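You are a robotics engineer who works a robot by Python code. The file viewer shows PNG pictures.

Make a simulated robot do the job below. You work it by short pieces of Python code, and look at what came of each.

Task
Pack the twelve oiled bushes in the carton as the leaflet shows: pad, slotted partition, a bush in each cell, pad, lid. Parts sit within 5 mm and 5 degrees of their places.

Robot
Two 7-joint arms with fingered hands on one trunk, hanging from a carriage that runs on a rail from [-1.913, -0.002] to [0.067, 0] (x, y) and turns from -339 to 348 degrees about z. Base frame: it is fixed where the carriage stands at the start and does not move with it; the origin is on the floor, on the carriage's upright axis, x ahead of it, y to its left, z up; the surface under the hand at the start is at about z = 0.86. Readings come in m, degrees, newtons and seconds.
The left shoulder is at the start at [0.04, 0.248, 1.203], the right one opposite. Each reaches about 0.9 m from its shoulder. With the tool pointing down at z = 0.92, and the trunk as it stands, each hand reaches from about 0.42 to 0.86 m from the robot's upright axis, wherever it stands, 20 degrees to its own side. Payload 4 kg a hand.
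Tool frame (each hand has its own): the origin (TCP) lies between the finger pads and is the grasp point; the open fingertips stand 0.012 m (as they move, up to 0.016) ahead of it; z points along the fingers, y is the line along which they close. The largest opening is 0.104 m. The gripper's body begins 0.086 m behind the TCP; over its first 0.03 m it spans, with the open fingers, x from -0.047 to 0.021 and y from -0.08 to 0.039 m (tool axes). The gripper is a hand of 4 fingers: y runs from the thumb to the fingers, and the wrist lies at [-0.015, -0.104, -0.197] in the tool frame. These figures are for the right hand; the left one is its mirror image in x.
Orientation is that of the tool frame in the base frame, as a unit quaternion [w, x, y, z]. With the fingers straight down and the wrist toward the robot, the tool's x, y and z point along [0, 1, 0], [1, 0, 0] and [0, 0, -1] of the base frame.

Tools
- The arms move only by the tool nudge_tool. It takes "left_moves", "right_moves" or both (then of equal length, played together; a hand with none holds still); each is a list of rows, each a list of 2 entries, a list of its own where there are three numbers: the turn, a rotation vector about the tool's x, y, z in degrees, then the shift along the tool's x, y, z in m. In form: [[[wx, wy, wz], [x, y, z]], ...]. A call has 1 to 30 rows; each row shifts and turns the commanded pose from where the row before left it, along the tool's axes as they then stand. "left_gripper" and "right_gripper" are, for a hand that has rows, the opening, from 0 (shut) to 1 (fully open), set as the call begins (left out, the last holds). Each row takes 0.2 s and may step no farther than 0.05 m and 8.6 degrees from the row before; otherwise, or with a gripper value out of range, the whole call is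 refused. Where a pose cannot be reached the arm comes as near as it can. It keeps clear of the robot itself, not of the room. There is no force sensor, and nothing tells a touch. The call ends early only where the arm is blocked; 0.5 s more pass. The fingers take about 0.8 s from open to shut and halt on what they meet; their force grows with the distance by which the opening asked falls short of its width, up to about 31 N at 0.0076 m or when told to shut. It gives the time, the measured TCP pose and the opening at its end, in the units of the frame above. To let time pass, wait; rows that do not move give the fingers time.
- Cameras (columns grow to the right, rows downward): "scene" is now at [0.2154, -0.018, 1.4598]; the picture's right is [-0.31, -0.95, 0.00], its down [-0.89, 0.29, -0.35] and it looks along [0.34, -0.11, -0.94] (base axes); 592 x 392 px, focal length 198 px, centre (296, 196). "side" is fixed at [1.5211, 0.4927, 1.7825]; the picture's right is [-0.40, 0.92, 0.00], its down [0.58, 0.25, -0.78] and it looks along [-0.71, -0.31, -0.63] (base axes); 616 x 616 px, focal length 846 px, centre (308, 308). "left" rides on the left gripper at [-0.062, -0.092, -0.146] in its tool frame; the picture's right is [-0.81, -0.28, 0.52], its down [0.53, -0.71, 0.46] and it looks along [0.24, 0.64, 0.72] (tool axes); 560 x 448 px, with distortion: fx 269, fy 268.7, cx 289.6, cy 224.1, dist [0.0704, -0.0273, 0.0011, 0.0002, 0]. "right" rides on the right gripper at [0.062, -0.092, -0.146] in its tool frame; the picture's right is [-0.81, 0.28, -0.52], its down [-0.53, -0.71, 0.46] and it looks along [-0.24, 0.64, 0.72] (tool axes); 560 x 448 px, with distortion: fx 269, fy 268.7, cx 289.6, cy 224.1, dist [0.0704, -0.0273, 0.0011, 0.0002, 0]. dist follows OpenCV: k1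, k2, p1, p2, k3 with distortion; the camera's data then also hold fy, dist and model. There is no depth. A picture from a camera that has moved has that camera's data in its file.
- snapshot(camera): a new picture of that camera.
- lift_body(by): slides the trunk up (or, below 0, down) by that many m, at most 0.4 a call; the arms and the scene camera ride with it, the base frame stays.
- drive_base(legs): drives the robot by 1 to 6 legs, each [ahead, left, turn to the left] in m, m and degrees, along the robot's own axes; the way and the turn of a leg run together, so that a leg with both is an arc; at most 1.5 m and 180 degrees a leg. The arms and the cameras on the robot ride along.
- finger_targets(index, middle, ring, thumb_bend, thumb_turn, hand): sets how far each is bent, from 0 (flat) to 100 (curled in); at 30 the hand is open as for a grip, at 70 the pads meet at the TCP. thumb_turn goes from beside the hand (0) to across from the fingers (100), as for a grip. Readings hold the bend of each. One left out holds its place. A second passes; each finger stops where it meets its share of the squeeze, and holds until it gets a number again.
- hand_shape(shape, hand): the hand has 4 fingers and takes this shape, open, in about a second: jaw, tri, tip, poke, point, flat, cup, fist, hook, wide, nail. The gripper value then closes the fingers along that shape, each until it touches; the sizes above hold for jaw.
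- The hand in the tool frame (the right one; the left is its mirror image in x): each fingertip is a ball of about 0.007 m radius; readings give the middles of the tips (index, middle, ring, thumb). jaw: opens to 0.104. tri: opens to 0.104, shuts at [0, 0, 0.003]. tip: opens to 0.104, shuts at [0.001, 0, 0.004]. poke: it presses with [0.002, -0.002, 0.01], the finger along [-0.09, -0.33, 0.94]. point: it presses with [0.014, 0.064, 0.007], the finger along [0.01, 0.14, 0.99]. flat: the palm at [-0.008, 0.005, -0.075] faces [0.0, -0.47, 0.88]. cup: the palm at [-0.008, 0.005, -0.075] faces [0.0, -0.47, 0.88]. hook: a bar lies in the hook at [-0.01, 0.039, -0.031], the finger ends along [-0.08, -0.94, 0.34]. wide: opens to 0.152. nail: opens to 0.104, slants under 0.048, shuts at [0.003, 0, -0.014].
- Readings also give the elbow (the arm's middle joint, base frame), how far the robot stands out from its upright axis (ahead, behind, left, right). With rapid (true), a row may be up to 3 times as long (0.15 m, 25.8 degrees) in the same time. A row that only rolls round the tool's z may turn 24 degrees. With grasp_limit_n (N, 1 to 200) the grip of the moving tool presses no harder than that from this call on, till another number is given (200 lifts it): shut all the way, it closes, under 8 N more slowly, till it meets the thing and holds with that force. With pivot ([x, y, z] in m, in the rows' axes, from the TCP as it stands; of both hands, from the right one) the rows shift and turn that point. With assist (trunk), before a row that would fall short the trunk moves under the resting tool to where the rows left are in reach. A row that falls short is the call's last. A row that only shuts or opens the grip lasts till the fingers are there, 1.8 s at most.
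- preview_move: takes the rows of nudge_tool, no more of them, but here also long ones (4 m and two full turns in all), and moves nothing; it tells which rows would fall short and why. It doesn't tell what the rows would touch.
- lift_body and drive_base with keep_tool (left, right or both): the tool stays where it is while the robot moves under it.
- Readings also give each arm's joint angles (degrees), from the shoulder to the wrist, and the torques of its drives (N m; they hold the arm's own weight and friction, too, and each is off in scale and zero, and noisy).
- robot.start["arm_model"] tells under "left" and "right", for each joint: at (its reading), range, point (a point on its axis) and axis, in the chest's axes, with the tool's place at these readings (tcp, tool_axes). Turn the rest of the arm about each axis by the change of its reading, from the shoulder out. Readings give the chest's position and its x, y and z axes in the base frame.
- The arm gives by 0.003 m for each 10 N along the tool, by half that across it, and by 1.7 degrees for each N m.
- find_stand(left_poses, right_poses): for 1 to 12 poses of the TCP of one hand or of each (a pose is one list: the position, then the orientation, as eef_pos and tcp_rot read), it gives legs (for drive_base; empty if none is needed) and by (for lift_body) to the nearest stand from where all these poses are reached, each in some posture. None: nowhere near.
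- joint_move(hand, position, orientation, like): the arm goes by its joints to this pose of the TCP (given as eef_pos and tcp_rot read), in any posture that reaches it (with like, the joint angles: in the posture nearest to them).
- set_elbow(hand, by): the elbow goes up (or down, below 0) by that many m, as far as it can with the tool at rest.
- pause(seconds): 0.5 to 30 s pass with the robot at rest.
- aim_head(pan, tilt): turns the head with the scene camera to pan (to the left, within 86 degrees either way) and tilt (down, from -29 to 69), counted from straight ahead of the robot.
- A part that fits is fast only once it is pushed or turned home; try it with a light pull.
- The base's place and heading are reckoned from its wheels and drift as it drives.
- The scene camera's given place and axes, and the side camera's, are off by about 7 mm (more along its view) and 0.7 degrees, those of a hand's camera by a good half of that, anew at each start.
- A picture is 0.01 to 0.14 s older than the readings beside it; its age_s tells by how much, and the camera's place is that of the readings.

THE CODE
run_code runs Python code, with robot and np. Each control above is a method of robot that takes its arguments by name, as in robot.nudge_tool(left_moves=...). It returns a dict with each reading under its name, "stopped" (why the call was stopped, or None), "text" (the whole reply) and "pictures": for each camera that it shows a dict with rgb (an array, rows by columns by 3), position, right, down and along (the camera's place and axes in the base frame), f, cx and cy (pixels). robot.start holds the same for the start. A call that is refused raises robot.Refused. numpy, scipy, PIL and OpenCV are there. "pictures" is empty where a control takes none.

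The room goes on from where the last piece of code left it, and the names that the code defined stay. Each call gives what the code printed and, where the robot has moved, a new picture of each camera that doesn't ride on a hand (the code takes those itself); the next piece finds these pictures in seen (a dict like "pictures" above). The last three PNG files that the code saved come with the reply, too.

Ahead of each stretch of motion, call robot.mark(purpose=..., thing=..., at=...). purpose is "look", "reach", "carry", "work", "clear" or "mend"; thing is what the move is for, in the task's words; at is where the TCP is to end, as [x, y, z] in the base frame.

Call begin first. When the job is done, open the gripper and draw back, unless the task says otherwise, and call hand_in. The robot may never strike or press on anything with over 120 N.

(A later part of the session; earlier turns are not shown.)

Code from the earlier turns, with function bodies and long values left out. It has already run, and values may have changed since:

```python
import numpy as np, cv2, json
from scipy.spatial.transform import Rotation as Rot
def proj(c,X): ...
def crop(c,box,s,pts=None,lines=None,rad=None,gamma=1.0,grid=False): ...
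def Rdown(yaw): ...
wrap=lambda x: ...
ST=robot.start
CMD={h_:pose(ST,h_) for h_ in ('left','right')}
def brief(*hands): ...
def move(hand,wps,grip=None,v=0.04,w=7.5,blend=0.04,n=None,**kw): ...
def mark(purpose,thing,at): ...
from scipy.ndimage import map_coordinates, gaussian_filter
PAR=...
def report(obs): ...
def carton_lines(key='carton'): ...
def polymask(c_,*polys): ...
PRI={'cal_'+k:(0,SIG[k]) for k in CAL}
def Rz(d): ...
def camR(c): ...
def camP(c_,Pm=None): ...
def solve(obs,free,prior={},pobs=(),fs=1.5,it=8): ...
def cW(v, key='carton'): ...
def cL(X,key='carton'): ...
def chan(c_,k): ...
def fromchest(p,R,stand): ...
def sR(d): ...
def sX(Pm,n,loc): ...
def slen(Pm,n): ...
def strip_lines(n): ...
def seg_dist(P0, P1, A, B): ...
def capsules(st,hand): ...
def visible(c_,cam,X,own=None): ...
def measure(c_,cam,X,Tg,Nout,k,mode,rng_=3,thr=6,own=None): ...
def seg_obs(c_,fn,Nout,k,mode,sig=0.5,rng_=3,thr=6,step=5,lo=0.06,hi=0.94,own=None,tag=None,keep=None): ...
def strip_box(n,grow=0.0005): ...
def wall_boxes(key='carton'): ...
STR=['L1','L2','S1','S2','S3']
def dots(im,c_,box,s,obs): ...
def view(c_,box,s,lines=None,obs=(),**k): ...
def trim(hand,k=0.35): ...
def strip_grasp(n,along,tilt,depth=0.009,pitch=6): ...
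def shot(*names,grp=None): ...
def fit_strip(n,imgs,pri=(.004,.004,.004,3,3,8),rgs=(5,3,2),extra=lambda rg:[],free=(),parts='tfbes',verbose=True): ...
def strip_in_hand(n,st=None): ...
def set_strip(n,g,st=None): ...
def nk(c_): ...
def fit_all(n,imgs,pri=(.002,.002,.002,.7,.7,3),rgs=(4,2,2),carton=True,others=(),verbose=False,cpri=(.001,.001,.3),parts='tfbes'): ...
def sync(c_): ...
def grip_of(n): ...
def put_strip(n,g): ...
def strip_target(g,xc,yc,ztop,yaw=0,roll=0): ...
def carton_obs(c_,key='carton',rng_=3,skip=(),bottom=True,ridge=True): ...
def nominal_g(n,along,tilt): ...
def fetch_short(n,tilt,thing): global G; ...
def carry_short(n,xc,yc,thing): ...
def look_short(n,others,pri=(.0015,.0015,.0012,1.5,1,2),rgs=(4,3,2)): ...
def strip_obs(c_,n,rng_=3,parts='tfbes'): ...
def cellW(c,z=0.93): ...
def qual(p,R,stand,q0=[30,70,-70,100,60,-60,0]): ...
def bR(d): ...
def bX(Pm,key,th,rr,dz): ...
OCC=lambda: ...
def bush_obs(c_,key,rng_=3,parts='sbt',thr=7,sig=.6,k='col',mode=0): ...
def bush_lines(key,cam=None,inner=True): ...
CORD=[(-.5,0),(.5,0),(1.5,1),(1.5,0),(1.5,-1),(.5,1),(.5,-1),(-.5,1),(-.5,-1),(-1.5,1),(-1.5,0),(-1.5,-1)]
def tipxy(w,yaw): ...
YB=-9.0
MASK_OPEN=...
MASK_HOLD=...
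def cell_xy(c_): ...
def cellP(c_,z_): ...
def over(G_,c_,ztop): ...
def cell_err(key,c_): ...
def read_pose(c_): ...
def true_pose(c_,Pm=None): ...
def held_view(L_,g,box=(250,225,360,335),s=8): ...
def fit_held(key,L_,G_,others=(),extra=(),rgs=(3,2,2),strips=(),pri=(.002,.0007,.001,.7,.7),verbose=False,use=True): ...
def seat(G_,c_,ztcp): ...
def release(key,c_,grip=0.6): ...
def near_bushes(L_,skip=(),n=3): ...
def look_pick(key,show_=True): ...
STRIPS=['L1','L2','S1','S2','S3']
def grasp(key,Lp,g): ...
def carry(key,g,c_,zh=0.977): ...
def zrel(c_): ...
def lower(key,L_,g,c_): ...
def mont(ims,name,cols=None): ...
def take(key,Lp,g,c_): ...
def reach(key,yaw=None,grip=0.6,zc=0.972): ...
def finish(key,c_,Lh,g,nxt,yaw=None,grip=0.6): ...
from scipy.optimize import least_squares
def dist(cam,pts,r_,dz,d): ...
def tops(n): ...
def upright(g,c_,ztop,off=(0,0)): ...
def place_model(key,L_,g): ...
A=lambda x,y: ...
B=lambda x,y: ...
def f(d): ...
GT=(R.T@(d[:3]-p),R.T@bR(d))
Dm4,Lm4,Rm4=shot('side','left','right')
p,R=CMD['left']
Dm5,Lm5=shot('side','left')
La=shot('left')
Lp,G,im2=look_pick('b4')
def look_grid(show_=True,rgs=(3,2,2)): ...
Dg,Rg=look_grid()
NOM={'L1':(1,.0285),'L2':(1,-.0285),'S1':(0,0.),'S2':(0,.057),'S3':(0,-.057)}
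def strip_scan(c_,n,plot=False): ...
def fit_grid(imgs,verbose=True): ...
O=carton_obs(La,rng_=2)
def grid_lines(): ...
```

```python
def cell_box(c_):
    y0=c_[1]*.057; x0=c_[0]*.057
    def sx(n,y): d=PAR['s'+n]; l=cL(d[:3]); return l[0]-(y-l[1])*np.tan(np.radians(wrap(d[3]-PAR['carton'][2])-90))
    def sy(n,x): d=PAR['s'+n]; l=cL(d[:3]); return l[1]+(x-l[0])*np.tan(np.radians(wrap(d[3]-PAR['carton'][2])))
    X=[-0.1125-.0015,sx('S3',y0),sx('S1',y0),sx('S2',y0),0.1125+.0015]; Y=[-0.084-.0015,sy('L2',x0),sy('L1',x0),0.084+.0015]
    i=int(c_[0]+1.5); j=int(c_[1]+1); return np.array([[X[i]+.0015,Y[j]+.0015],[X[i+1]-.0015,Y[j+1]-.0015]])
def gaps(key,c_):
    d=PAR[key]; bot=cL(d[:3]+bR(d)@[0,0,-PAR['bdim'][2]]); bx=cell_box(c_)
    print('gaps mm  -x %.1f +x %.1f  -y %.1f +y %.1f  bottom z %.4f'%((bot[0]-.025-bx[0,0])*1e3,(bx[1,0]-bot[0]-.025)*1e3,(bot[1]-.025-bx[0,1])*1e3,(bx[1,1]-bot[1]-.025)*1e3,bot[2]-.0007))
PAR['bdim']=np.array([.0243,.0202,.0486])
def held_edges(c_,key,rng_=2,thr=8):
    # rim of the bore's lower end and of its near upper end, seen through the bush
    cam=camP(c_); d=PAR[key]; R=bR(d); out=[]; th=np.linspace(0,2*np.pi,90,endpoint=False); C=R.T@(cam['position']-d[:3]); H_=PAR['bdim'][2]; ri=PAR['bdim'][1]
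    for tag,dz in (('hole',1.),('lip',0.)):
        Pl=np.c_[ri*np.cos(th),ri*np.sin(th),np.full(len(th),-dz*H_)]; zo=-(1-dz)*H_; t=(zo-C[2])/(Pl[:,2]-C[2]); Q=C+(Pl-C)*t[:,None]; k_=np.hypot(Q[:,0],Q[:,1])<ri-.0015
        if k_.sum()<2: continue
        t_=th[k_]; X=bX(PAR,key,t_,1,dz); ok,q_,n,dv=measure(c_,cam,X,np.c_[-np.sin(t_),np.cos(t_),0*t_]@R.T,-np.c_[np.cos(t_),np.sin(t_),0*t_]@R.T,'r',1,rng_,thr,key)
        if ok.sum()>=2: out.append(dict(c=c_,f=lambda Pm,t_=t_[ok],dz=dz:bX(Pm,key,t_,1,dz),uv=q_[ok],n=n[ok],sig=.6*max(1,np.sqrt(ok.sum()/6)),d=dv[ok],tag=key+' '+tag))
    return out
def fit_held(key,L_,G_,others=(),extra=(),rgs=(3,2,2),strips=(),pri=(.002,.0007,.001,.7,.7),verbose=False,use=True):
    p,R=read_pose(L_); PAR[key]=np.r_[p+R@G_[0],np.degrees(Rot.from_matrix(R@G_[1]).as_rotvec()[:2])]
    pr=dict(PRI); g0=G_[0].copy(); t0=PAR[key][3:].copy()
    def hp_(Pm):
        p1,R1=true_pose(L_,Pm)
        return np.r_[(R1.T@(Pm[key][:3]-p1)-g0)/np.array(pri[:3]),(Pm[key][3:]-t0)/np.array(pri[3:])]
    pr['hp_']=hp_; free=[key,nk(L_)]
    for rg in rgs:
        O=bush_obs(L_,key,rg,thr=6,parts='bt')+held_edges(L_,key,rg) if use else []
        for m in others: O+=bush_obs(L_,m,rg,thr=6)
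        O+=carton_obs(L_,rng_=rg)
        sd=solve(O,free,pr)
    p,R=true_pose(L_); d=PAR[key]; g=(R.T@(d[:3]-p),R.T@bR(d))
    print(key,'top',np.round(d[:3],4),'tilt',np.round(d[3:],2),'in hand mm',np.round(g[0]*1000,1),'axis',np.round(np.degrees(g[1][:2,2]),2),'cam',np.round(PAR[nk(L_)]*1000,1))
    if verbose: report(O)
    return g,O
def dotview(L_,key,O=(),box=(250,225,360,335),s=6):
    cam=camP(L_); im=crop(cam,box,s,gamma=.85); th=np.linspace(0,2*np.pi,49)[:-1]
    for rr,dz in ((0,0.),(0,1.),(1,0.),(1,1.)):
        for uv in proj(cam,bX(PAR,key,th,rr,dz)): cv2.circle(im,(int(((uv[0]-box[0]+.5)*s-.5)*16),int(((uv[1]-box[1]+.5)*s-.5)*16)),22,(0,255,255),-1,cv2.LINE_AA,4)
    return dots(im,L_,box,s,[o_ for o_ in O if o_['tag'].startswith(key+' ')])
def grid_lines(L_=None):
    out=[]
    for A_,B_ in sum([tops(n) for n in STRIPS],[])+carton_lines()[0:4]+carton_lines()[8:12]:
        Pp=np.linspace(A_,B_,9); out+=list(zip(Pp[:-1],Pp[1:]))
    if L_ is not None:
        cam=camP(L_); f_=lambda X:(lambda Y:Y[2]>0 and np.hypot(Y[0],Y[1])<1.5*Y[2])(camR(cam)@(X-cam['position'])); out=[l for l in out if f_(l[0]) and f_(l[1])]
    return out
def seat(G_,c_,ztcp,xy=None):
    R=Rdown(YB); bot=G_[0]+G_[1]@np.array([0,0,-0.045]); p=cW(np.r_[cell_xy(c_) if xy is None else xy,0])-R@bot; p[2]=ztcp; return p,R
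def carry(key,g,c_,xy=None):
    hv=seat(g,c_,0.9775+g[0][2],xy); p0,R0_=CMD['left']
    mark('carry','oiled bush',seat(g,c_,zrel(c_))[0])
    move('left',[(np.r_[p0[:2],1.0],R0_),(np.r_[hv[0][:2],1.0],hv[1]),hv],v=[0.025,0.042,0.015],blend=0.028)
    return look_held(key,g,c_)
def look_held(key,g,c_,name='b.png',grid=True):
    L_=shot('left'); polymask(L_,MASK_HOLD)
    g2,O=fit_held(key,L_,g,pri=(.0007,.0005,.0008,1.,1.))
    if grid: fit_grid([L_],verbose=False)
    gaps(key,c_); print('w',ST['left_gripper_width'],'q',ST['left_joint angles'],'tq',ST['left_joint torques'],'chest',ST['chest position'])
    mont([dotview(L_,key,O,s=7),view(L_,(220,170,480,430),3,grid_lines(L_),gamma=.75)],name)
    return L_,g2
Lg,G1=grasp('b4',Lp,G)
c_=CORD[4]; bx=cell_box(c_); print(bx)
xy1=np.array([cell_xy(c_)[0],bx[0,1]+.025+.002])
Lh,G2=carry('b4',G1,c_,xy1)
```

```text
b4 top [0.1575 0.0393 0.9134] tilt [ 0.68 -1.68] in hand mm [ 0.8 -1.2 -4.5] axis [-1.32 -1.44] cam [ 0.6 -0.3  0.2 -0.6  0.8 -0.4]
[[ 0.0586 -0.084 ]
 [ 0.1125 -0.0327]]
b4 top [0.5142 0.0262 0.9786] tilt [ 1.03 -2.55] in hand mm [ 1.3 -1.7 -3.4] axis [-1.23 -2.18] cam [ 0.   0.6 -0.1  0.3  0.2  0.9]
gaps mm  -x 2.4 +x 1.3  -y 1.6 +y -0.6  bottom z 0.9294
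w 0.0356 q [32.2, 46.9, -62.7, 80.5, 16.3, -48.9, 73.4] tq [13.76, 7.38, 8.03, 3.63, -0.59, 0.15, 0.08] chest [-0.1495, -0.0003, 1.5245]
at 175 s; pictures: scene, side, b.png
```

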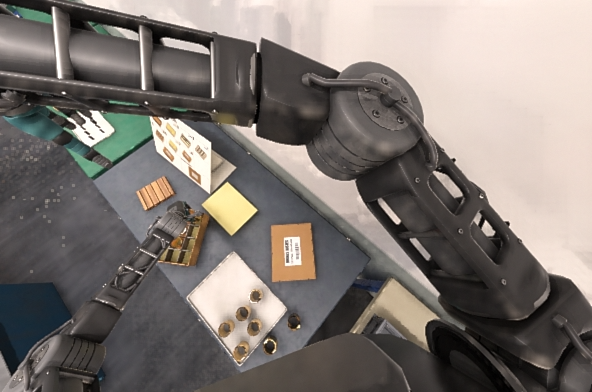

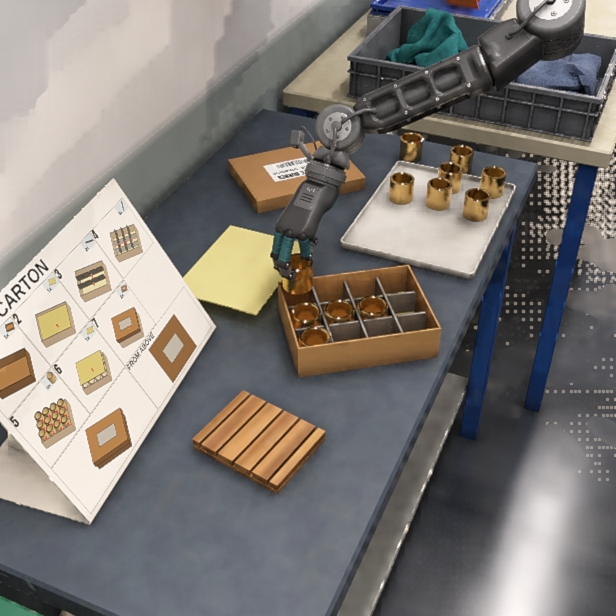

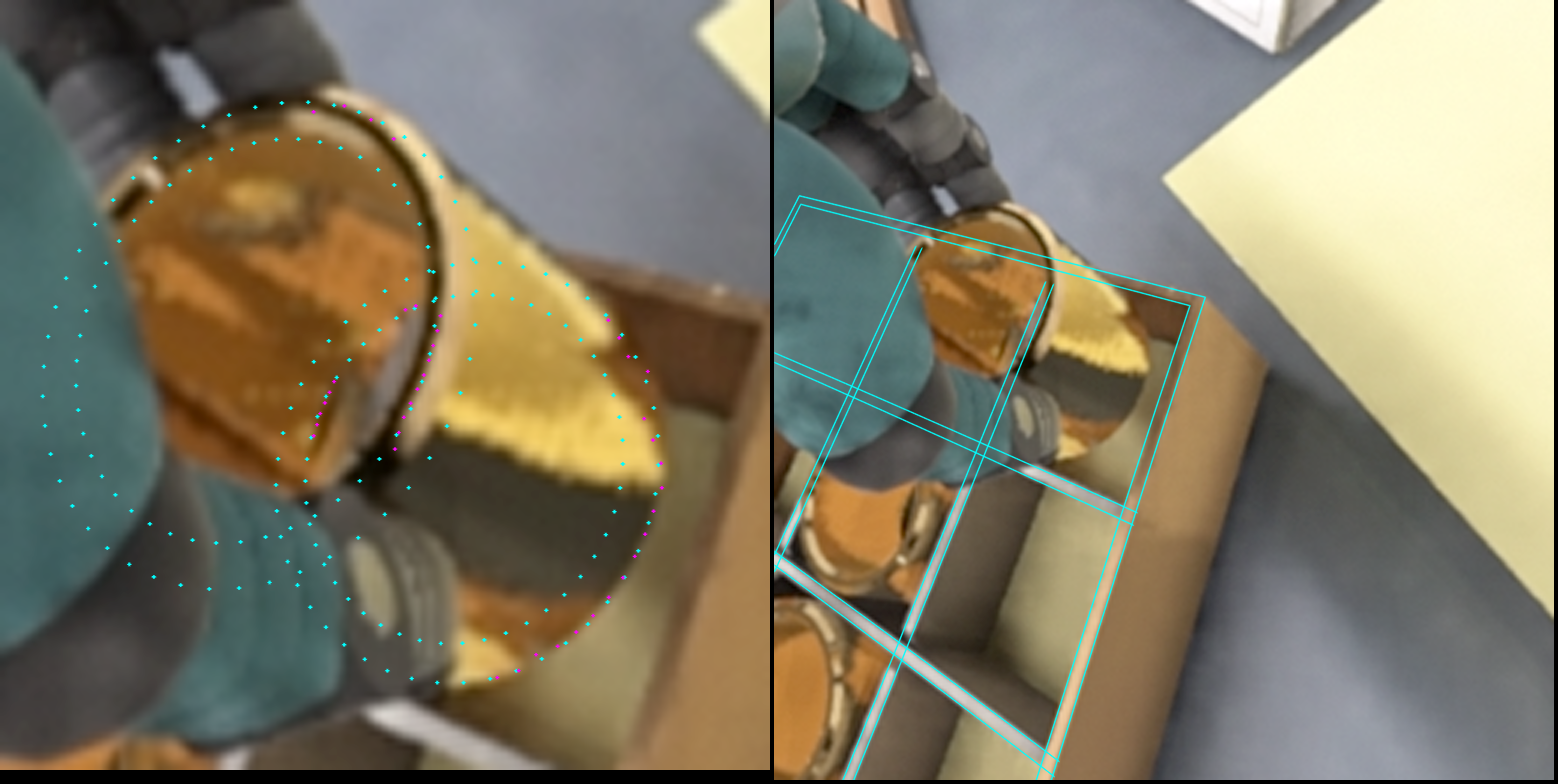

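```python
Dh=shot('side')
mont([crop(Lh,(250,225,360,335),10,gamma=.85)],'a.png'); mont([crop(Dh,(268,240,328,305),15,gamma=.7)],'b.png')
```

```text
at 175 s; pictures: a.png, b.png
```

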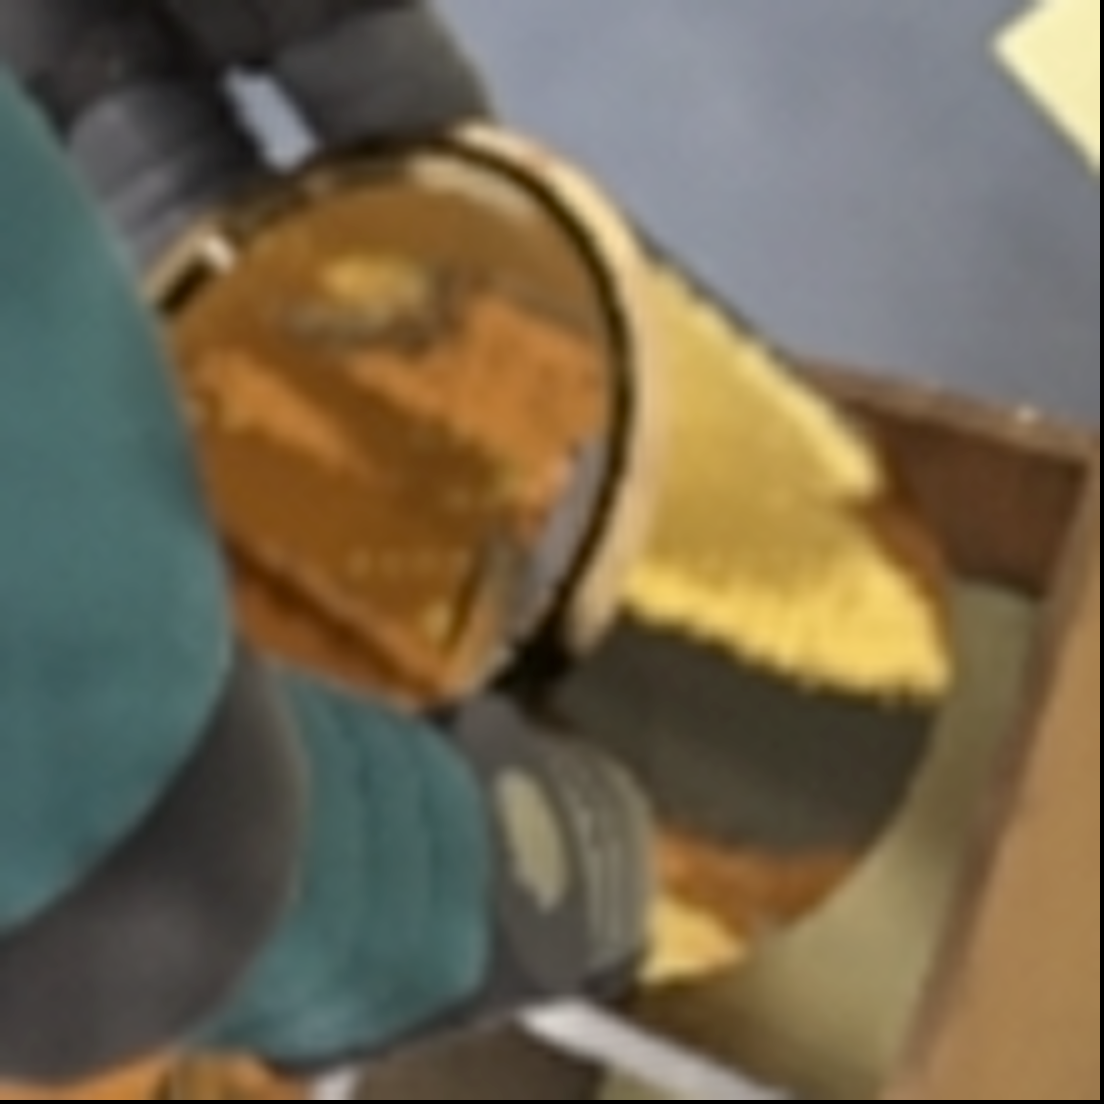

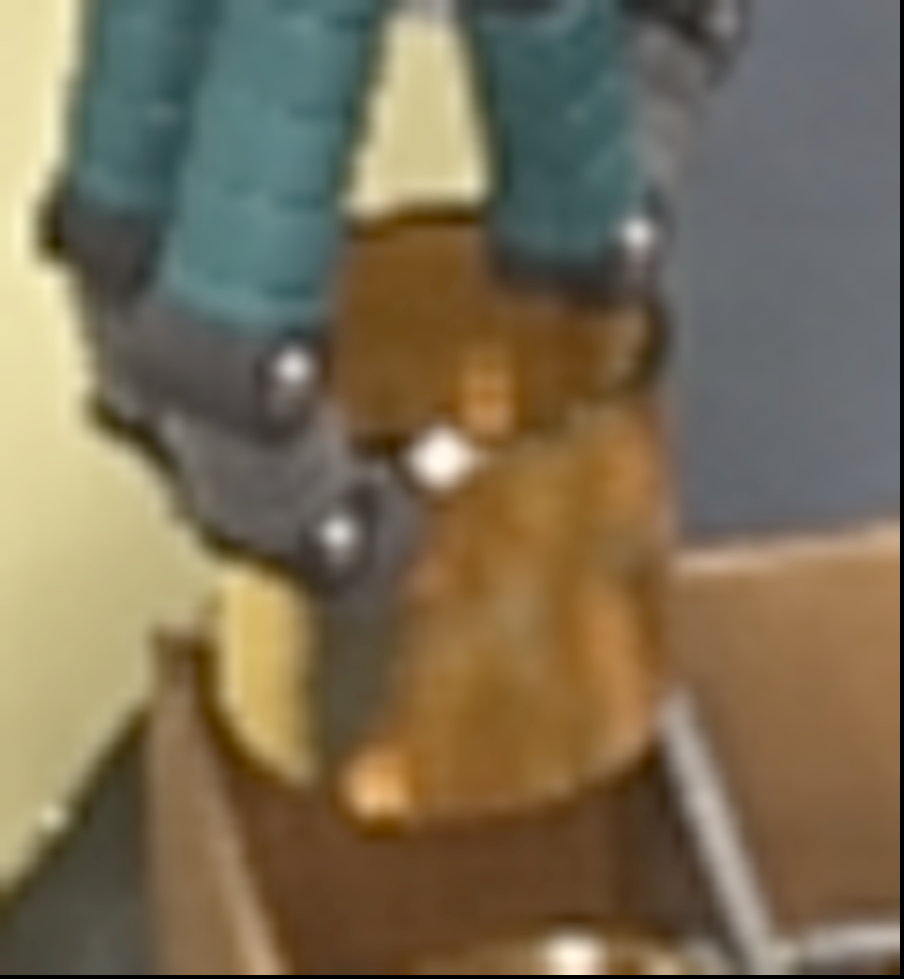

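```python
th=np.linspace(0,2*np.pi,2881)
def sdist(cam,pts,r_,d):
    R=bR(d); C=R.T@(cam['position']-d[:3]); phi=np.arctan2(C[1],C[0]); al=np.arccos(r_/np.hypot(*C[:2])); zz=np.linspace(0,-.05,800)
    X=np.vstack([np.c_[np.full(800,r_*np.cos(phi+s*al)),np.full(800,r_*np.sin(phi+s*al)),zz] for s in (-1,1)])@R.T+d[:3]; uv=proj(cam,X)
    return np.array([np.linalg.norm(uv-np.array(q_),axis=1).min() for q_ in pts])
A=lambda x,y:(250+(x+.5)/10-.5,225+(y+.5)/10-.5)
B=lambda x,y:(268+(x+.5)/15-.5,240+(y+.5)/15-.5)
camL=camP(Lh); camD_=camP(Dh)
top=[A(*q_) for q_ in [(145,290),(205,222),(300,166),(480,122),(540,145),(590,180)]]
side=[A(*q_) for q_ in [(660,245),(720,300),(785,358)]]
intop=[A(*q_) for q_ in [(607,440),(595,510),(565,580),(520,645)]]
hole=[A(*q_) for q_ in [(452,640),(480,560),(590,440)]]
bot=[A(*q_) for q_ in [(935,535),(952,610),(948,690),(920,775),(875,850),(810,915),(735,963),(660,983)]]
sb=[B(*q_) for q_ in [(235,745),(305,795),(430,822),(520,815),(600,788),(655,745)]]; ss=[B(*q_) for q_ in [(675,450),(672,530),(213,630)]]; st_=[B(*q_) for q_ in [(360,218),(440,205)]]
def f(d): return np.r_[dist(camL,top,d[5],0.0003,d),sdist(camL,side,d[7],d),dist(camL,intop,d[6],0.0003,d),dist(camL,hole,d[6],.0486,d),dist(camL,bot,d[5],.0486,d),dist(camD_,sb,d[5],.0486,d),sdist(camD_,ss,d[7],d),dist(camD_,st_,d[5],.0003,d),(d[5]-.0244)/.0005,(d[6]-.0204)/.001]
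r_=least_squares(f,np.r_[PAR['b4'][:3],0,0,.0244,.0202,.025],x_scale=[.001,.001,.001,1,1,.001,.001,.001]); d=r_.x[:5]; print(r_.x,np.round(r_.fun,1))
PAR['b4']=d; gaps('b4',CORD[4]); p,R=true_pose(Lh); G2=(R.T@(d[:3]-p),R.T@bR(d)); print('in hand',G2[0],np.degrees(G2[1][:2,2]))
```

```text
[ 0.5156  0.0257  0.9792  0.7414 -0.3195  0.0247  0.0203  0.0249] [ 0.   0.1  0.7  0.7  0.4  0.2  0.2  0.2  0.2  0.4  0.   0.1  0.3  0.3  0.2  0.4  0.2  0.3  0.1  0.3  0.5  0.5  0.2  0.6  0.2  0.2  0.3  0.2  0.1  0.4  0.6
  0.3  0.3  0.3  0.   0.6 -0.1]
gaps mm  -x 2.7 +x 1.0  -y 0.8 +y 0.2  bottom z 0.9299
in hand [ 0.001  -0.0002 -0.004 ] [-0.5982 -0.0237]
at 175 s; pictures: none, as the robot has not moved
```

```python
PAR['bdim']=np.array([.0245,.0203,.0486])
def at_bottom(g,xy,zb,R=None):
    R=Rdown(YB) if R is None else R; bot=g[0]+g[1]@np.array([0,0,-0.0493]); return cW(np.r_[xy,zb])-R@bot,R
c_=CORD[4]; bx=cell_box(c_); cx=cell_xy(c_)[0]; yw=bx[0,1]+.025
sync(Lh)
wps=[at_bottom(G2,[cx,yw+.0017],0.9265),at_bottom(G2,[cx,yw+.0017],0.9195),at_bottom(G2,[cx,yw-.0003],0.916),at_bottom(G2,[cx,yw-.0003],0.9135)]
move('left',wps,v=0.004,blend=0.001); brief('left'); print(ST['left_joint torques'])
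def look_fixed(key,g,c_,name='b.png'):
    L_=shot('left'); polymask(L_,MASK_HOLD); place_model(key,L_,g)
    for rg in (3,2): O=carton_obs(L_,rng_=rg); solve(O,[nk(L_)],dict(PRI)); place_model(key,L_,g)
    fit_grid([L_],verbose=False); gaps(key,c_); print('w',ST['left_gripper_width'],'tq',ST['left_joint torques'],'tcp',true_pose(L_)[0])
    mont([dotview(L_,key,s=7),view(L_,(220,170,480,430),3,grid_lines(L_),gamma=.75)],name); return L_
Lk=look_fixed('b4',G2,c_)
```

```text
t 176.6 base [-0.1505, -0.0021, -29.0] chest [-0.1495, -0.0003, 1.5245] out [0.624, 0.094, 0.537, 0.318]
left [0.5138 0.0273 0.9579] err mm [-0.6  2.5 -0.9] deg [ 0.15 -0.17 -0.08] w 0.0356 q [31.4, 45.2, -62.8, 77.6, 14.7, -47.0, 74.0] el [0.2333, 0.3137, 1.3194]
   tips [[-0.0088, 0.0271, 0.0042], [0.0092, 0.0282, 0.0042], [0.0252, -0.004, -0.066], [0.0002, -0.0292, 0.0033]] [55.0, 54.0, 100.0, 55.0, 100.0]
[14.44, 7.43, 7.81, 3.61, -0.4, 0.27, 0.01]
gaps mm  -x 2.8 +x 2.5  -y 0.4 +y 0.5  bottom z 0.9127
w 0.0356 tq [14.44, 7.43, 7.81, 3.61, -0.4, 0.27, 0.01] tcp [0.5143 0.0257 0.958 ]
at 177 s; pictures: scene, side, b.png
```

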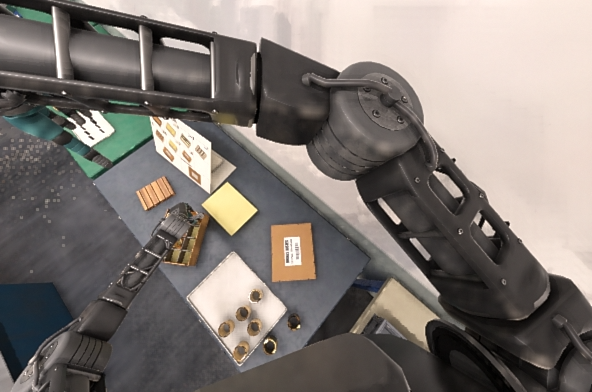

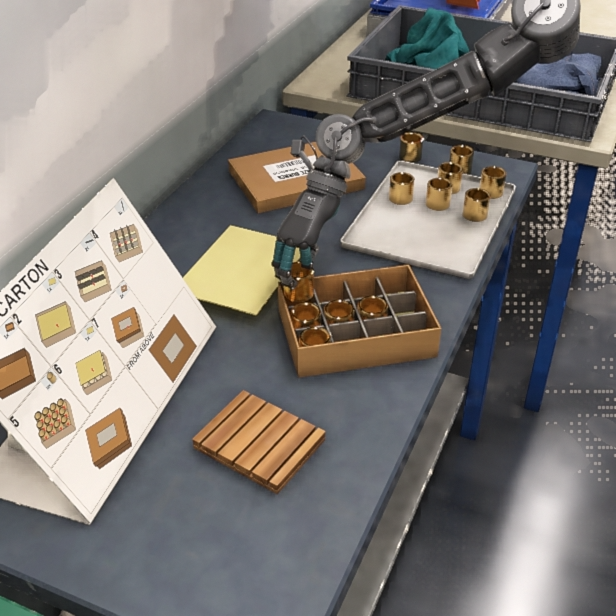

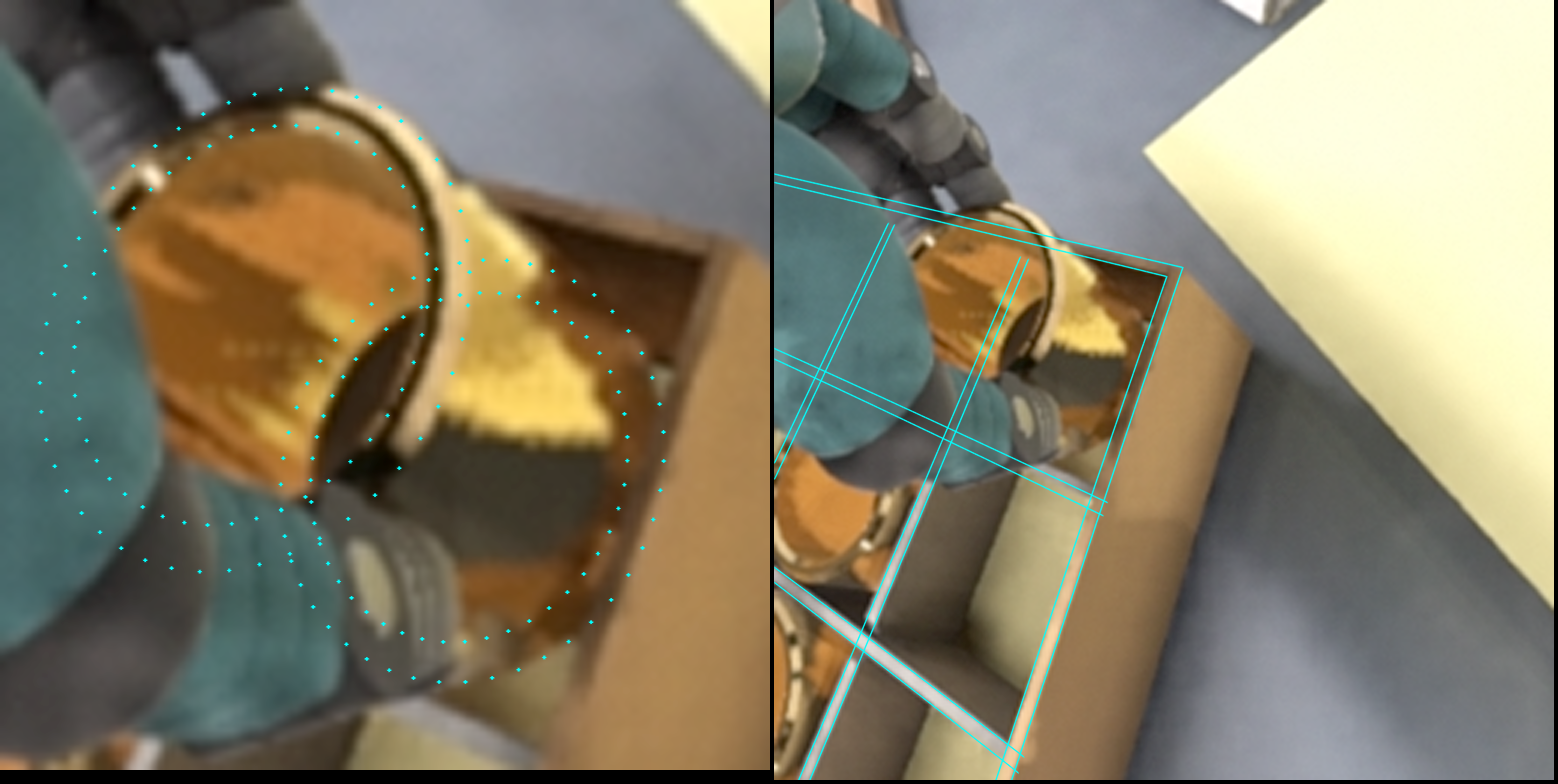

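```python
sync(Lk); p,R=CMD['left']; ey=Rz(PAR['carton'][2])[:,1]; ex=Rz(PAR['carton'][2])[:,0]
move('left',[(p-0.0009*ey+[0,0,-0.0005],R),(p-0.0009*ey+[0,0,-0.006],R)],v=0.003,blend=0.0005)
Lk=look_fixed('b4',G2,c_)
```

```text
gaps mm  -x 2.8 +x 2.5  -y -0.1 +y 1.7  bottom z 0.9069
w 0.0356 tq [13.78, 6.44, 7.37, 3.71, -0.45, 0.23, 0.09] tcp [0.514  0.0253 0.9522]
at 178 s; pictures: scene, side, b.png
```

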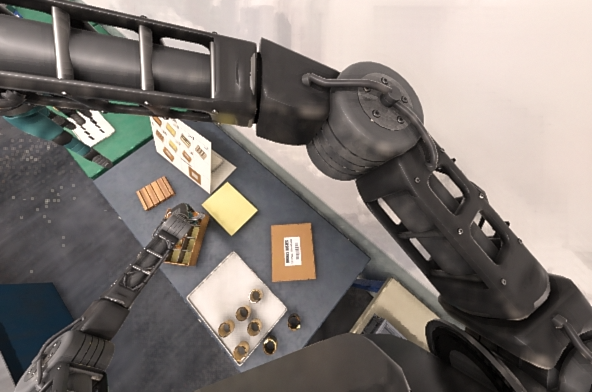

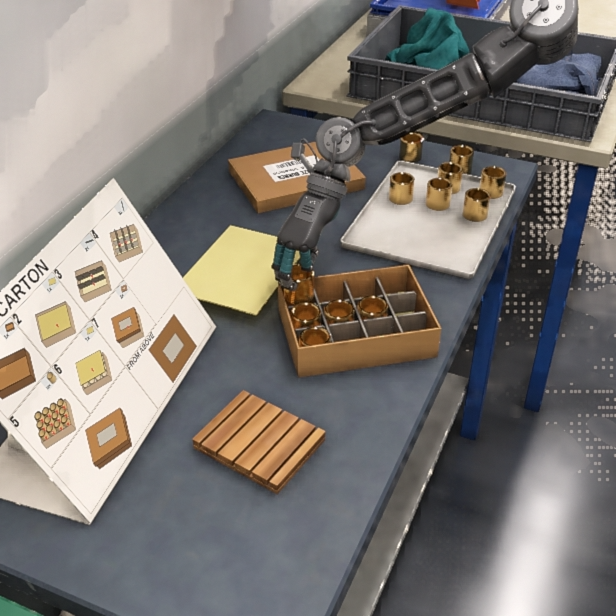

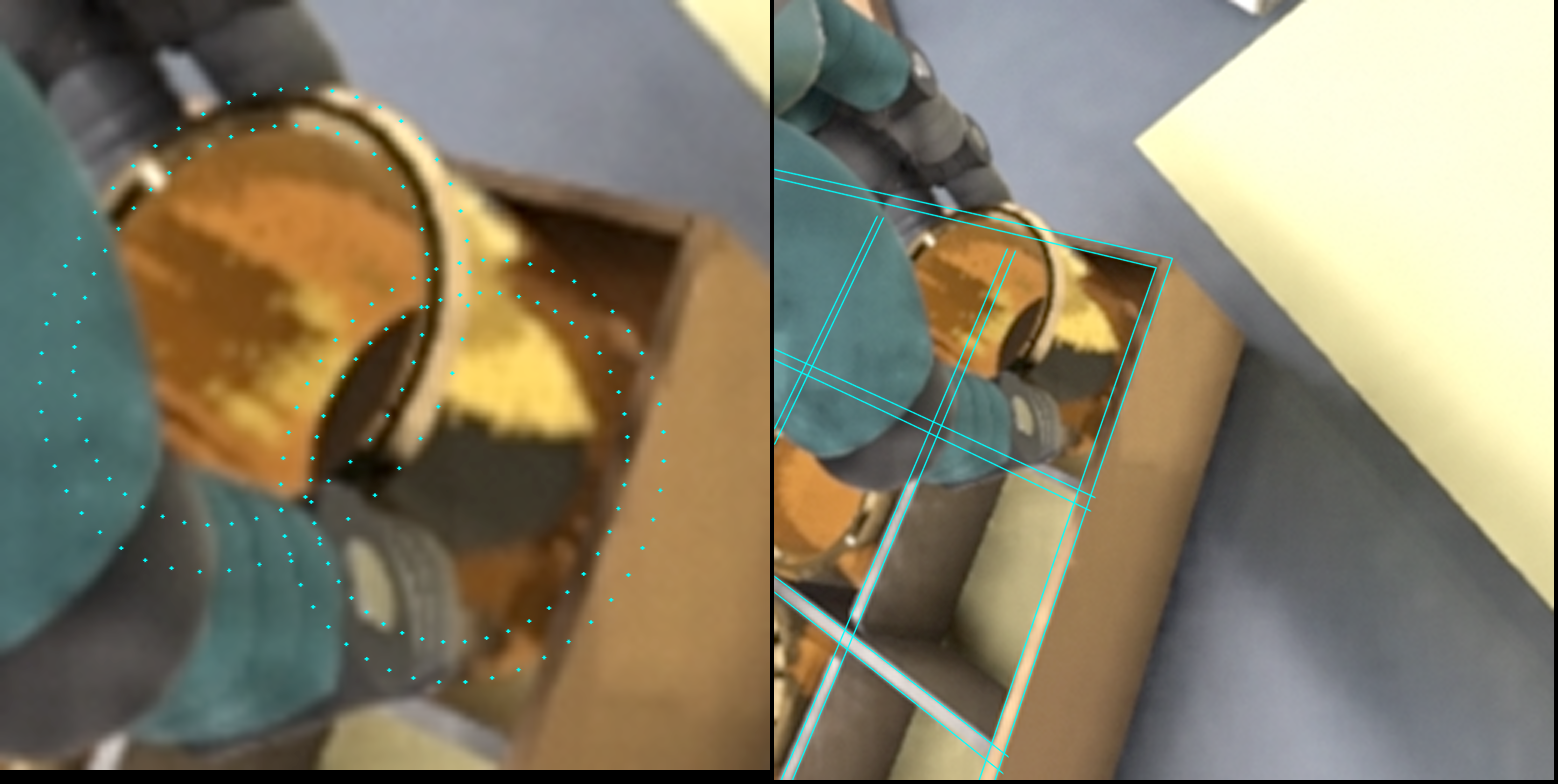

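```python
def drop_next(key,c_,g,nxt,grip=0.6,yaw=None):
    L2=look_fixed(key,g,c_); sync(L2)
    d=PAR[key]; off=np.abs(cL(d[:3])[:2]-np.array(c_)*.057).max()
    if off>0.0045 or abs(CMD['left'][0][2]-zrel(c_))>0.003 or ST['stopped']: raise RuntimeError('check before release')
    release(key,c_,0.5); La=shot('left'); polymask(La,MASK_OPEN)
    for rg in (3,2): O=carton_obs(La,rng_=rg); solve(O,[nk(La)],dict(PRI))
    if nxt is None: mont([crop(La,(220,170,480,430),3,gamma=.75)],'a.png'); return La,None
    sync(La); reach(nxt,yaw,grip); print('q',ST['left_joint angles'],'el',ST['left_elbow'],'chest',ST['chest position'])
    Lp,G_,im2=look_pick(nxt); Dg,Rg=shot('side','right'); O=carton_obs(Rg,rng_=2); solve(O,[nk(Rg)],dict(PRI)); fit_grid([La,Dg,Rg])
    mont([view(La,(220,170,480,430),3,grid_lines(La),gamma=.75),im2],'a.png'); mont([crop(camP(Dg),(272,258,447,378),5,gamma=.75),crop(camP(Rg),(25,245,180,355),5,gamma=.7)],'c.png')
    return Lp,G_
sync(Lk); p,R=CMD['left']; t=p+0.002*ey; t[2]=zrel(c_)
move('left',[(t,R)],v=0.007)
Lp,G=drop_next('b4',c_,G2,'b8')
```

```text
gaps mm  -x 2.7 +x 2.6  -y 1.4 +y 0.2  bottom z 0.8907
w 0.0356 tq [13.92, 6.33, 7.38, 3.28, -0.54, 0.2, 0.08] tcp [0.5151 0.0263 0.936 ]
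q [-16.6, 64.9, -78.0, 114.7, -44.7, -68.4, 130.1] el [0.1073, 0.4646, 1.3618] chest [-0.1494, -0.0004, 1.524]
b8 [0.0861 0.2188 0.9147] in hand mm [ 1.7  0.9 -0.7] cam [ 0.5  0.2  1.2 -0.3  1.7  0.4] seen ['b8', 'b6', 'b7', 'b9']
L1 off -0.4 slope -0.3 deg |  l[-28:-0.5 s64 n17] l[10:-1.5 s92 n7] s[-86:0.3 s29 n25] s[-29:0.8 s34 n25] s[28:0.3 s37 n25] s[86:-0.3 s37 n15] r[-86:0.3 s14 n25] r[-29:-6.0 s20 n25] r[28:0.5 s7 n25] r[85:-1.0 s15 n25]
L2 off -0.9 slope -1.3 deg |  l[-19:-1.0 s88 n15] l[16:-1.8 s100 n13] l[96:-3.0 s40 n10] s[-86:2.0 s29 n25] s[-27:0.5 s23 n12] s[29:-0.5 s31 n13] s[86:-1.0 s7 n15] r[-86:1.5 s14 n25] r[-29:-0.3 s24 n25] r[28:-1.3 s20 n25] r[85:1.3 s6 n25]
S1 off 0.8 slope -0.1 deg |  l[-55:1.2 s131 n22] l[-1:1.0 s122 n25] l[55:1.0 s132 n24] s[-57:0.2 s65 n24] s[-1:0.0 s49 n25] s[51:0.0 s65 n20] r[-57:-0.5 s24 n24] r[-1:-0.5 s12 n25] r[55:-1.0 s23 n24]
S2 off -0.7 slope -0.6 deg |  s[-57:0.0 s62 n24] s[-1:-0.5 s56 n25] s[51:-1.0 s44 n20] r[-57:-0.3 s18 n24] r[-1:-0.8 s12 n25] r[55:-1.5 s21 n24]
S3 off 0.5 slope 0.5 deg |  l[20:1.0 s142 n4] l[55:1.3 s133 n24] s[-57:0.5 s66 n24] s[-1:0.0 s61 n25] s[51:-0.3 s64 n20] r[-57:-0.3 s24 n24] r[-1:-2.3 s5 n25] r[55:-1.0 s22 n24]
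at 184 s; pictures: scene, side, b.png, a.png, c.png
```

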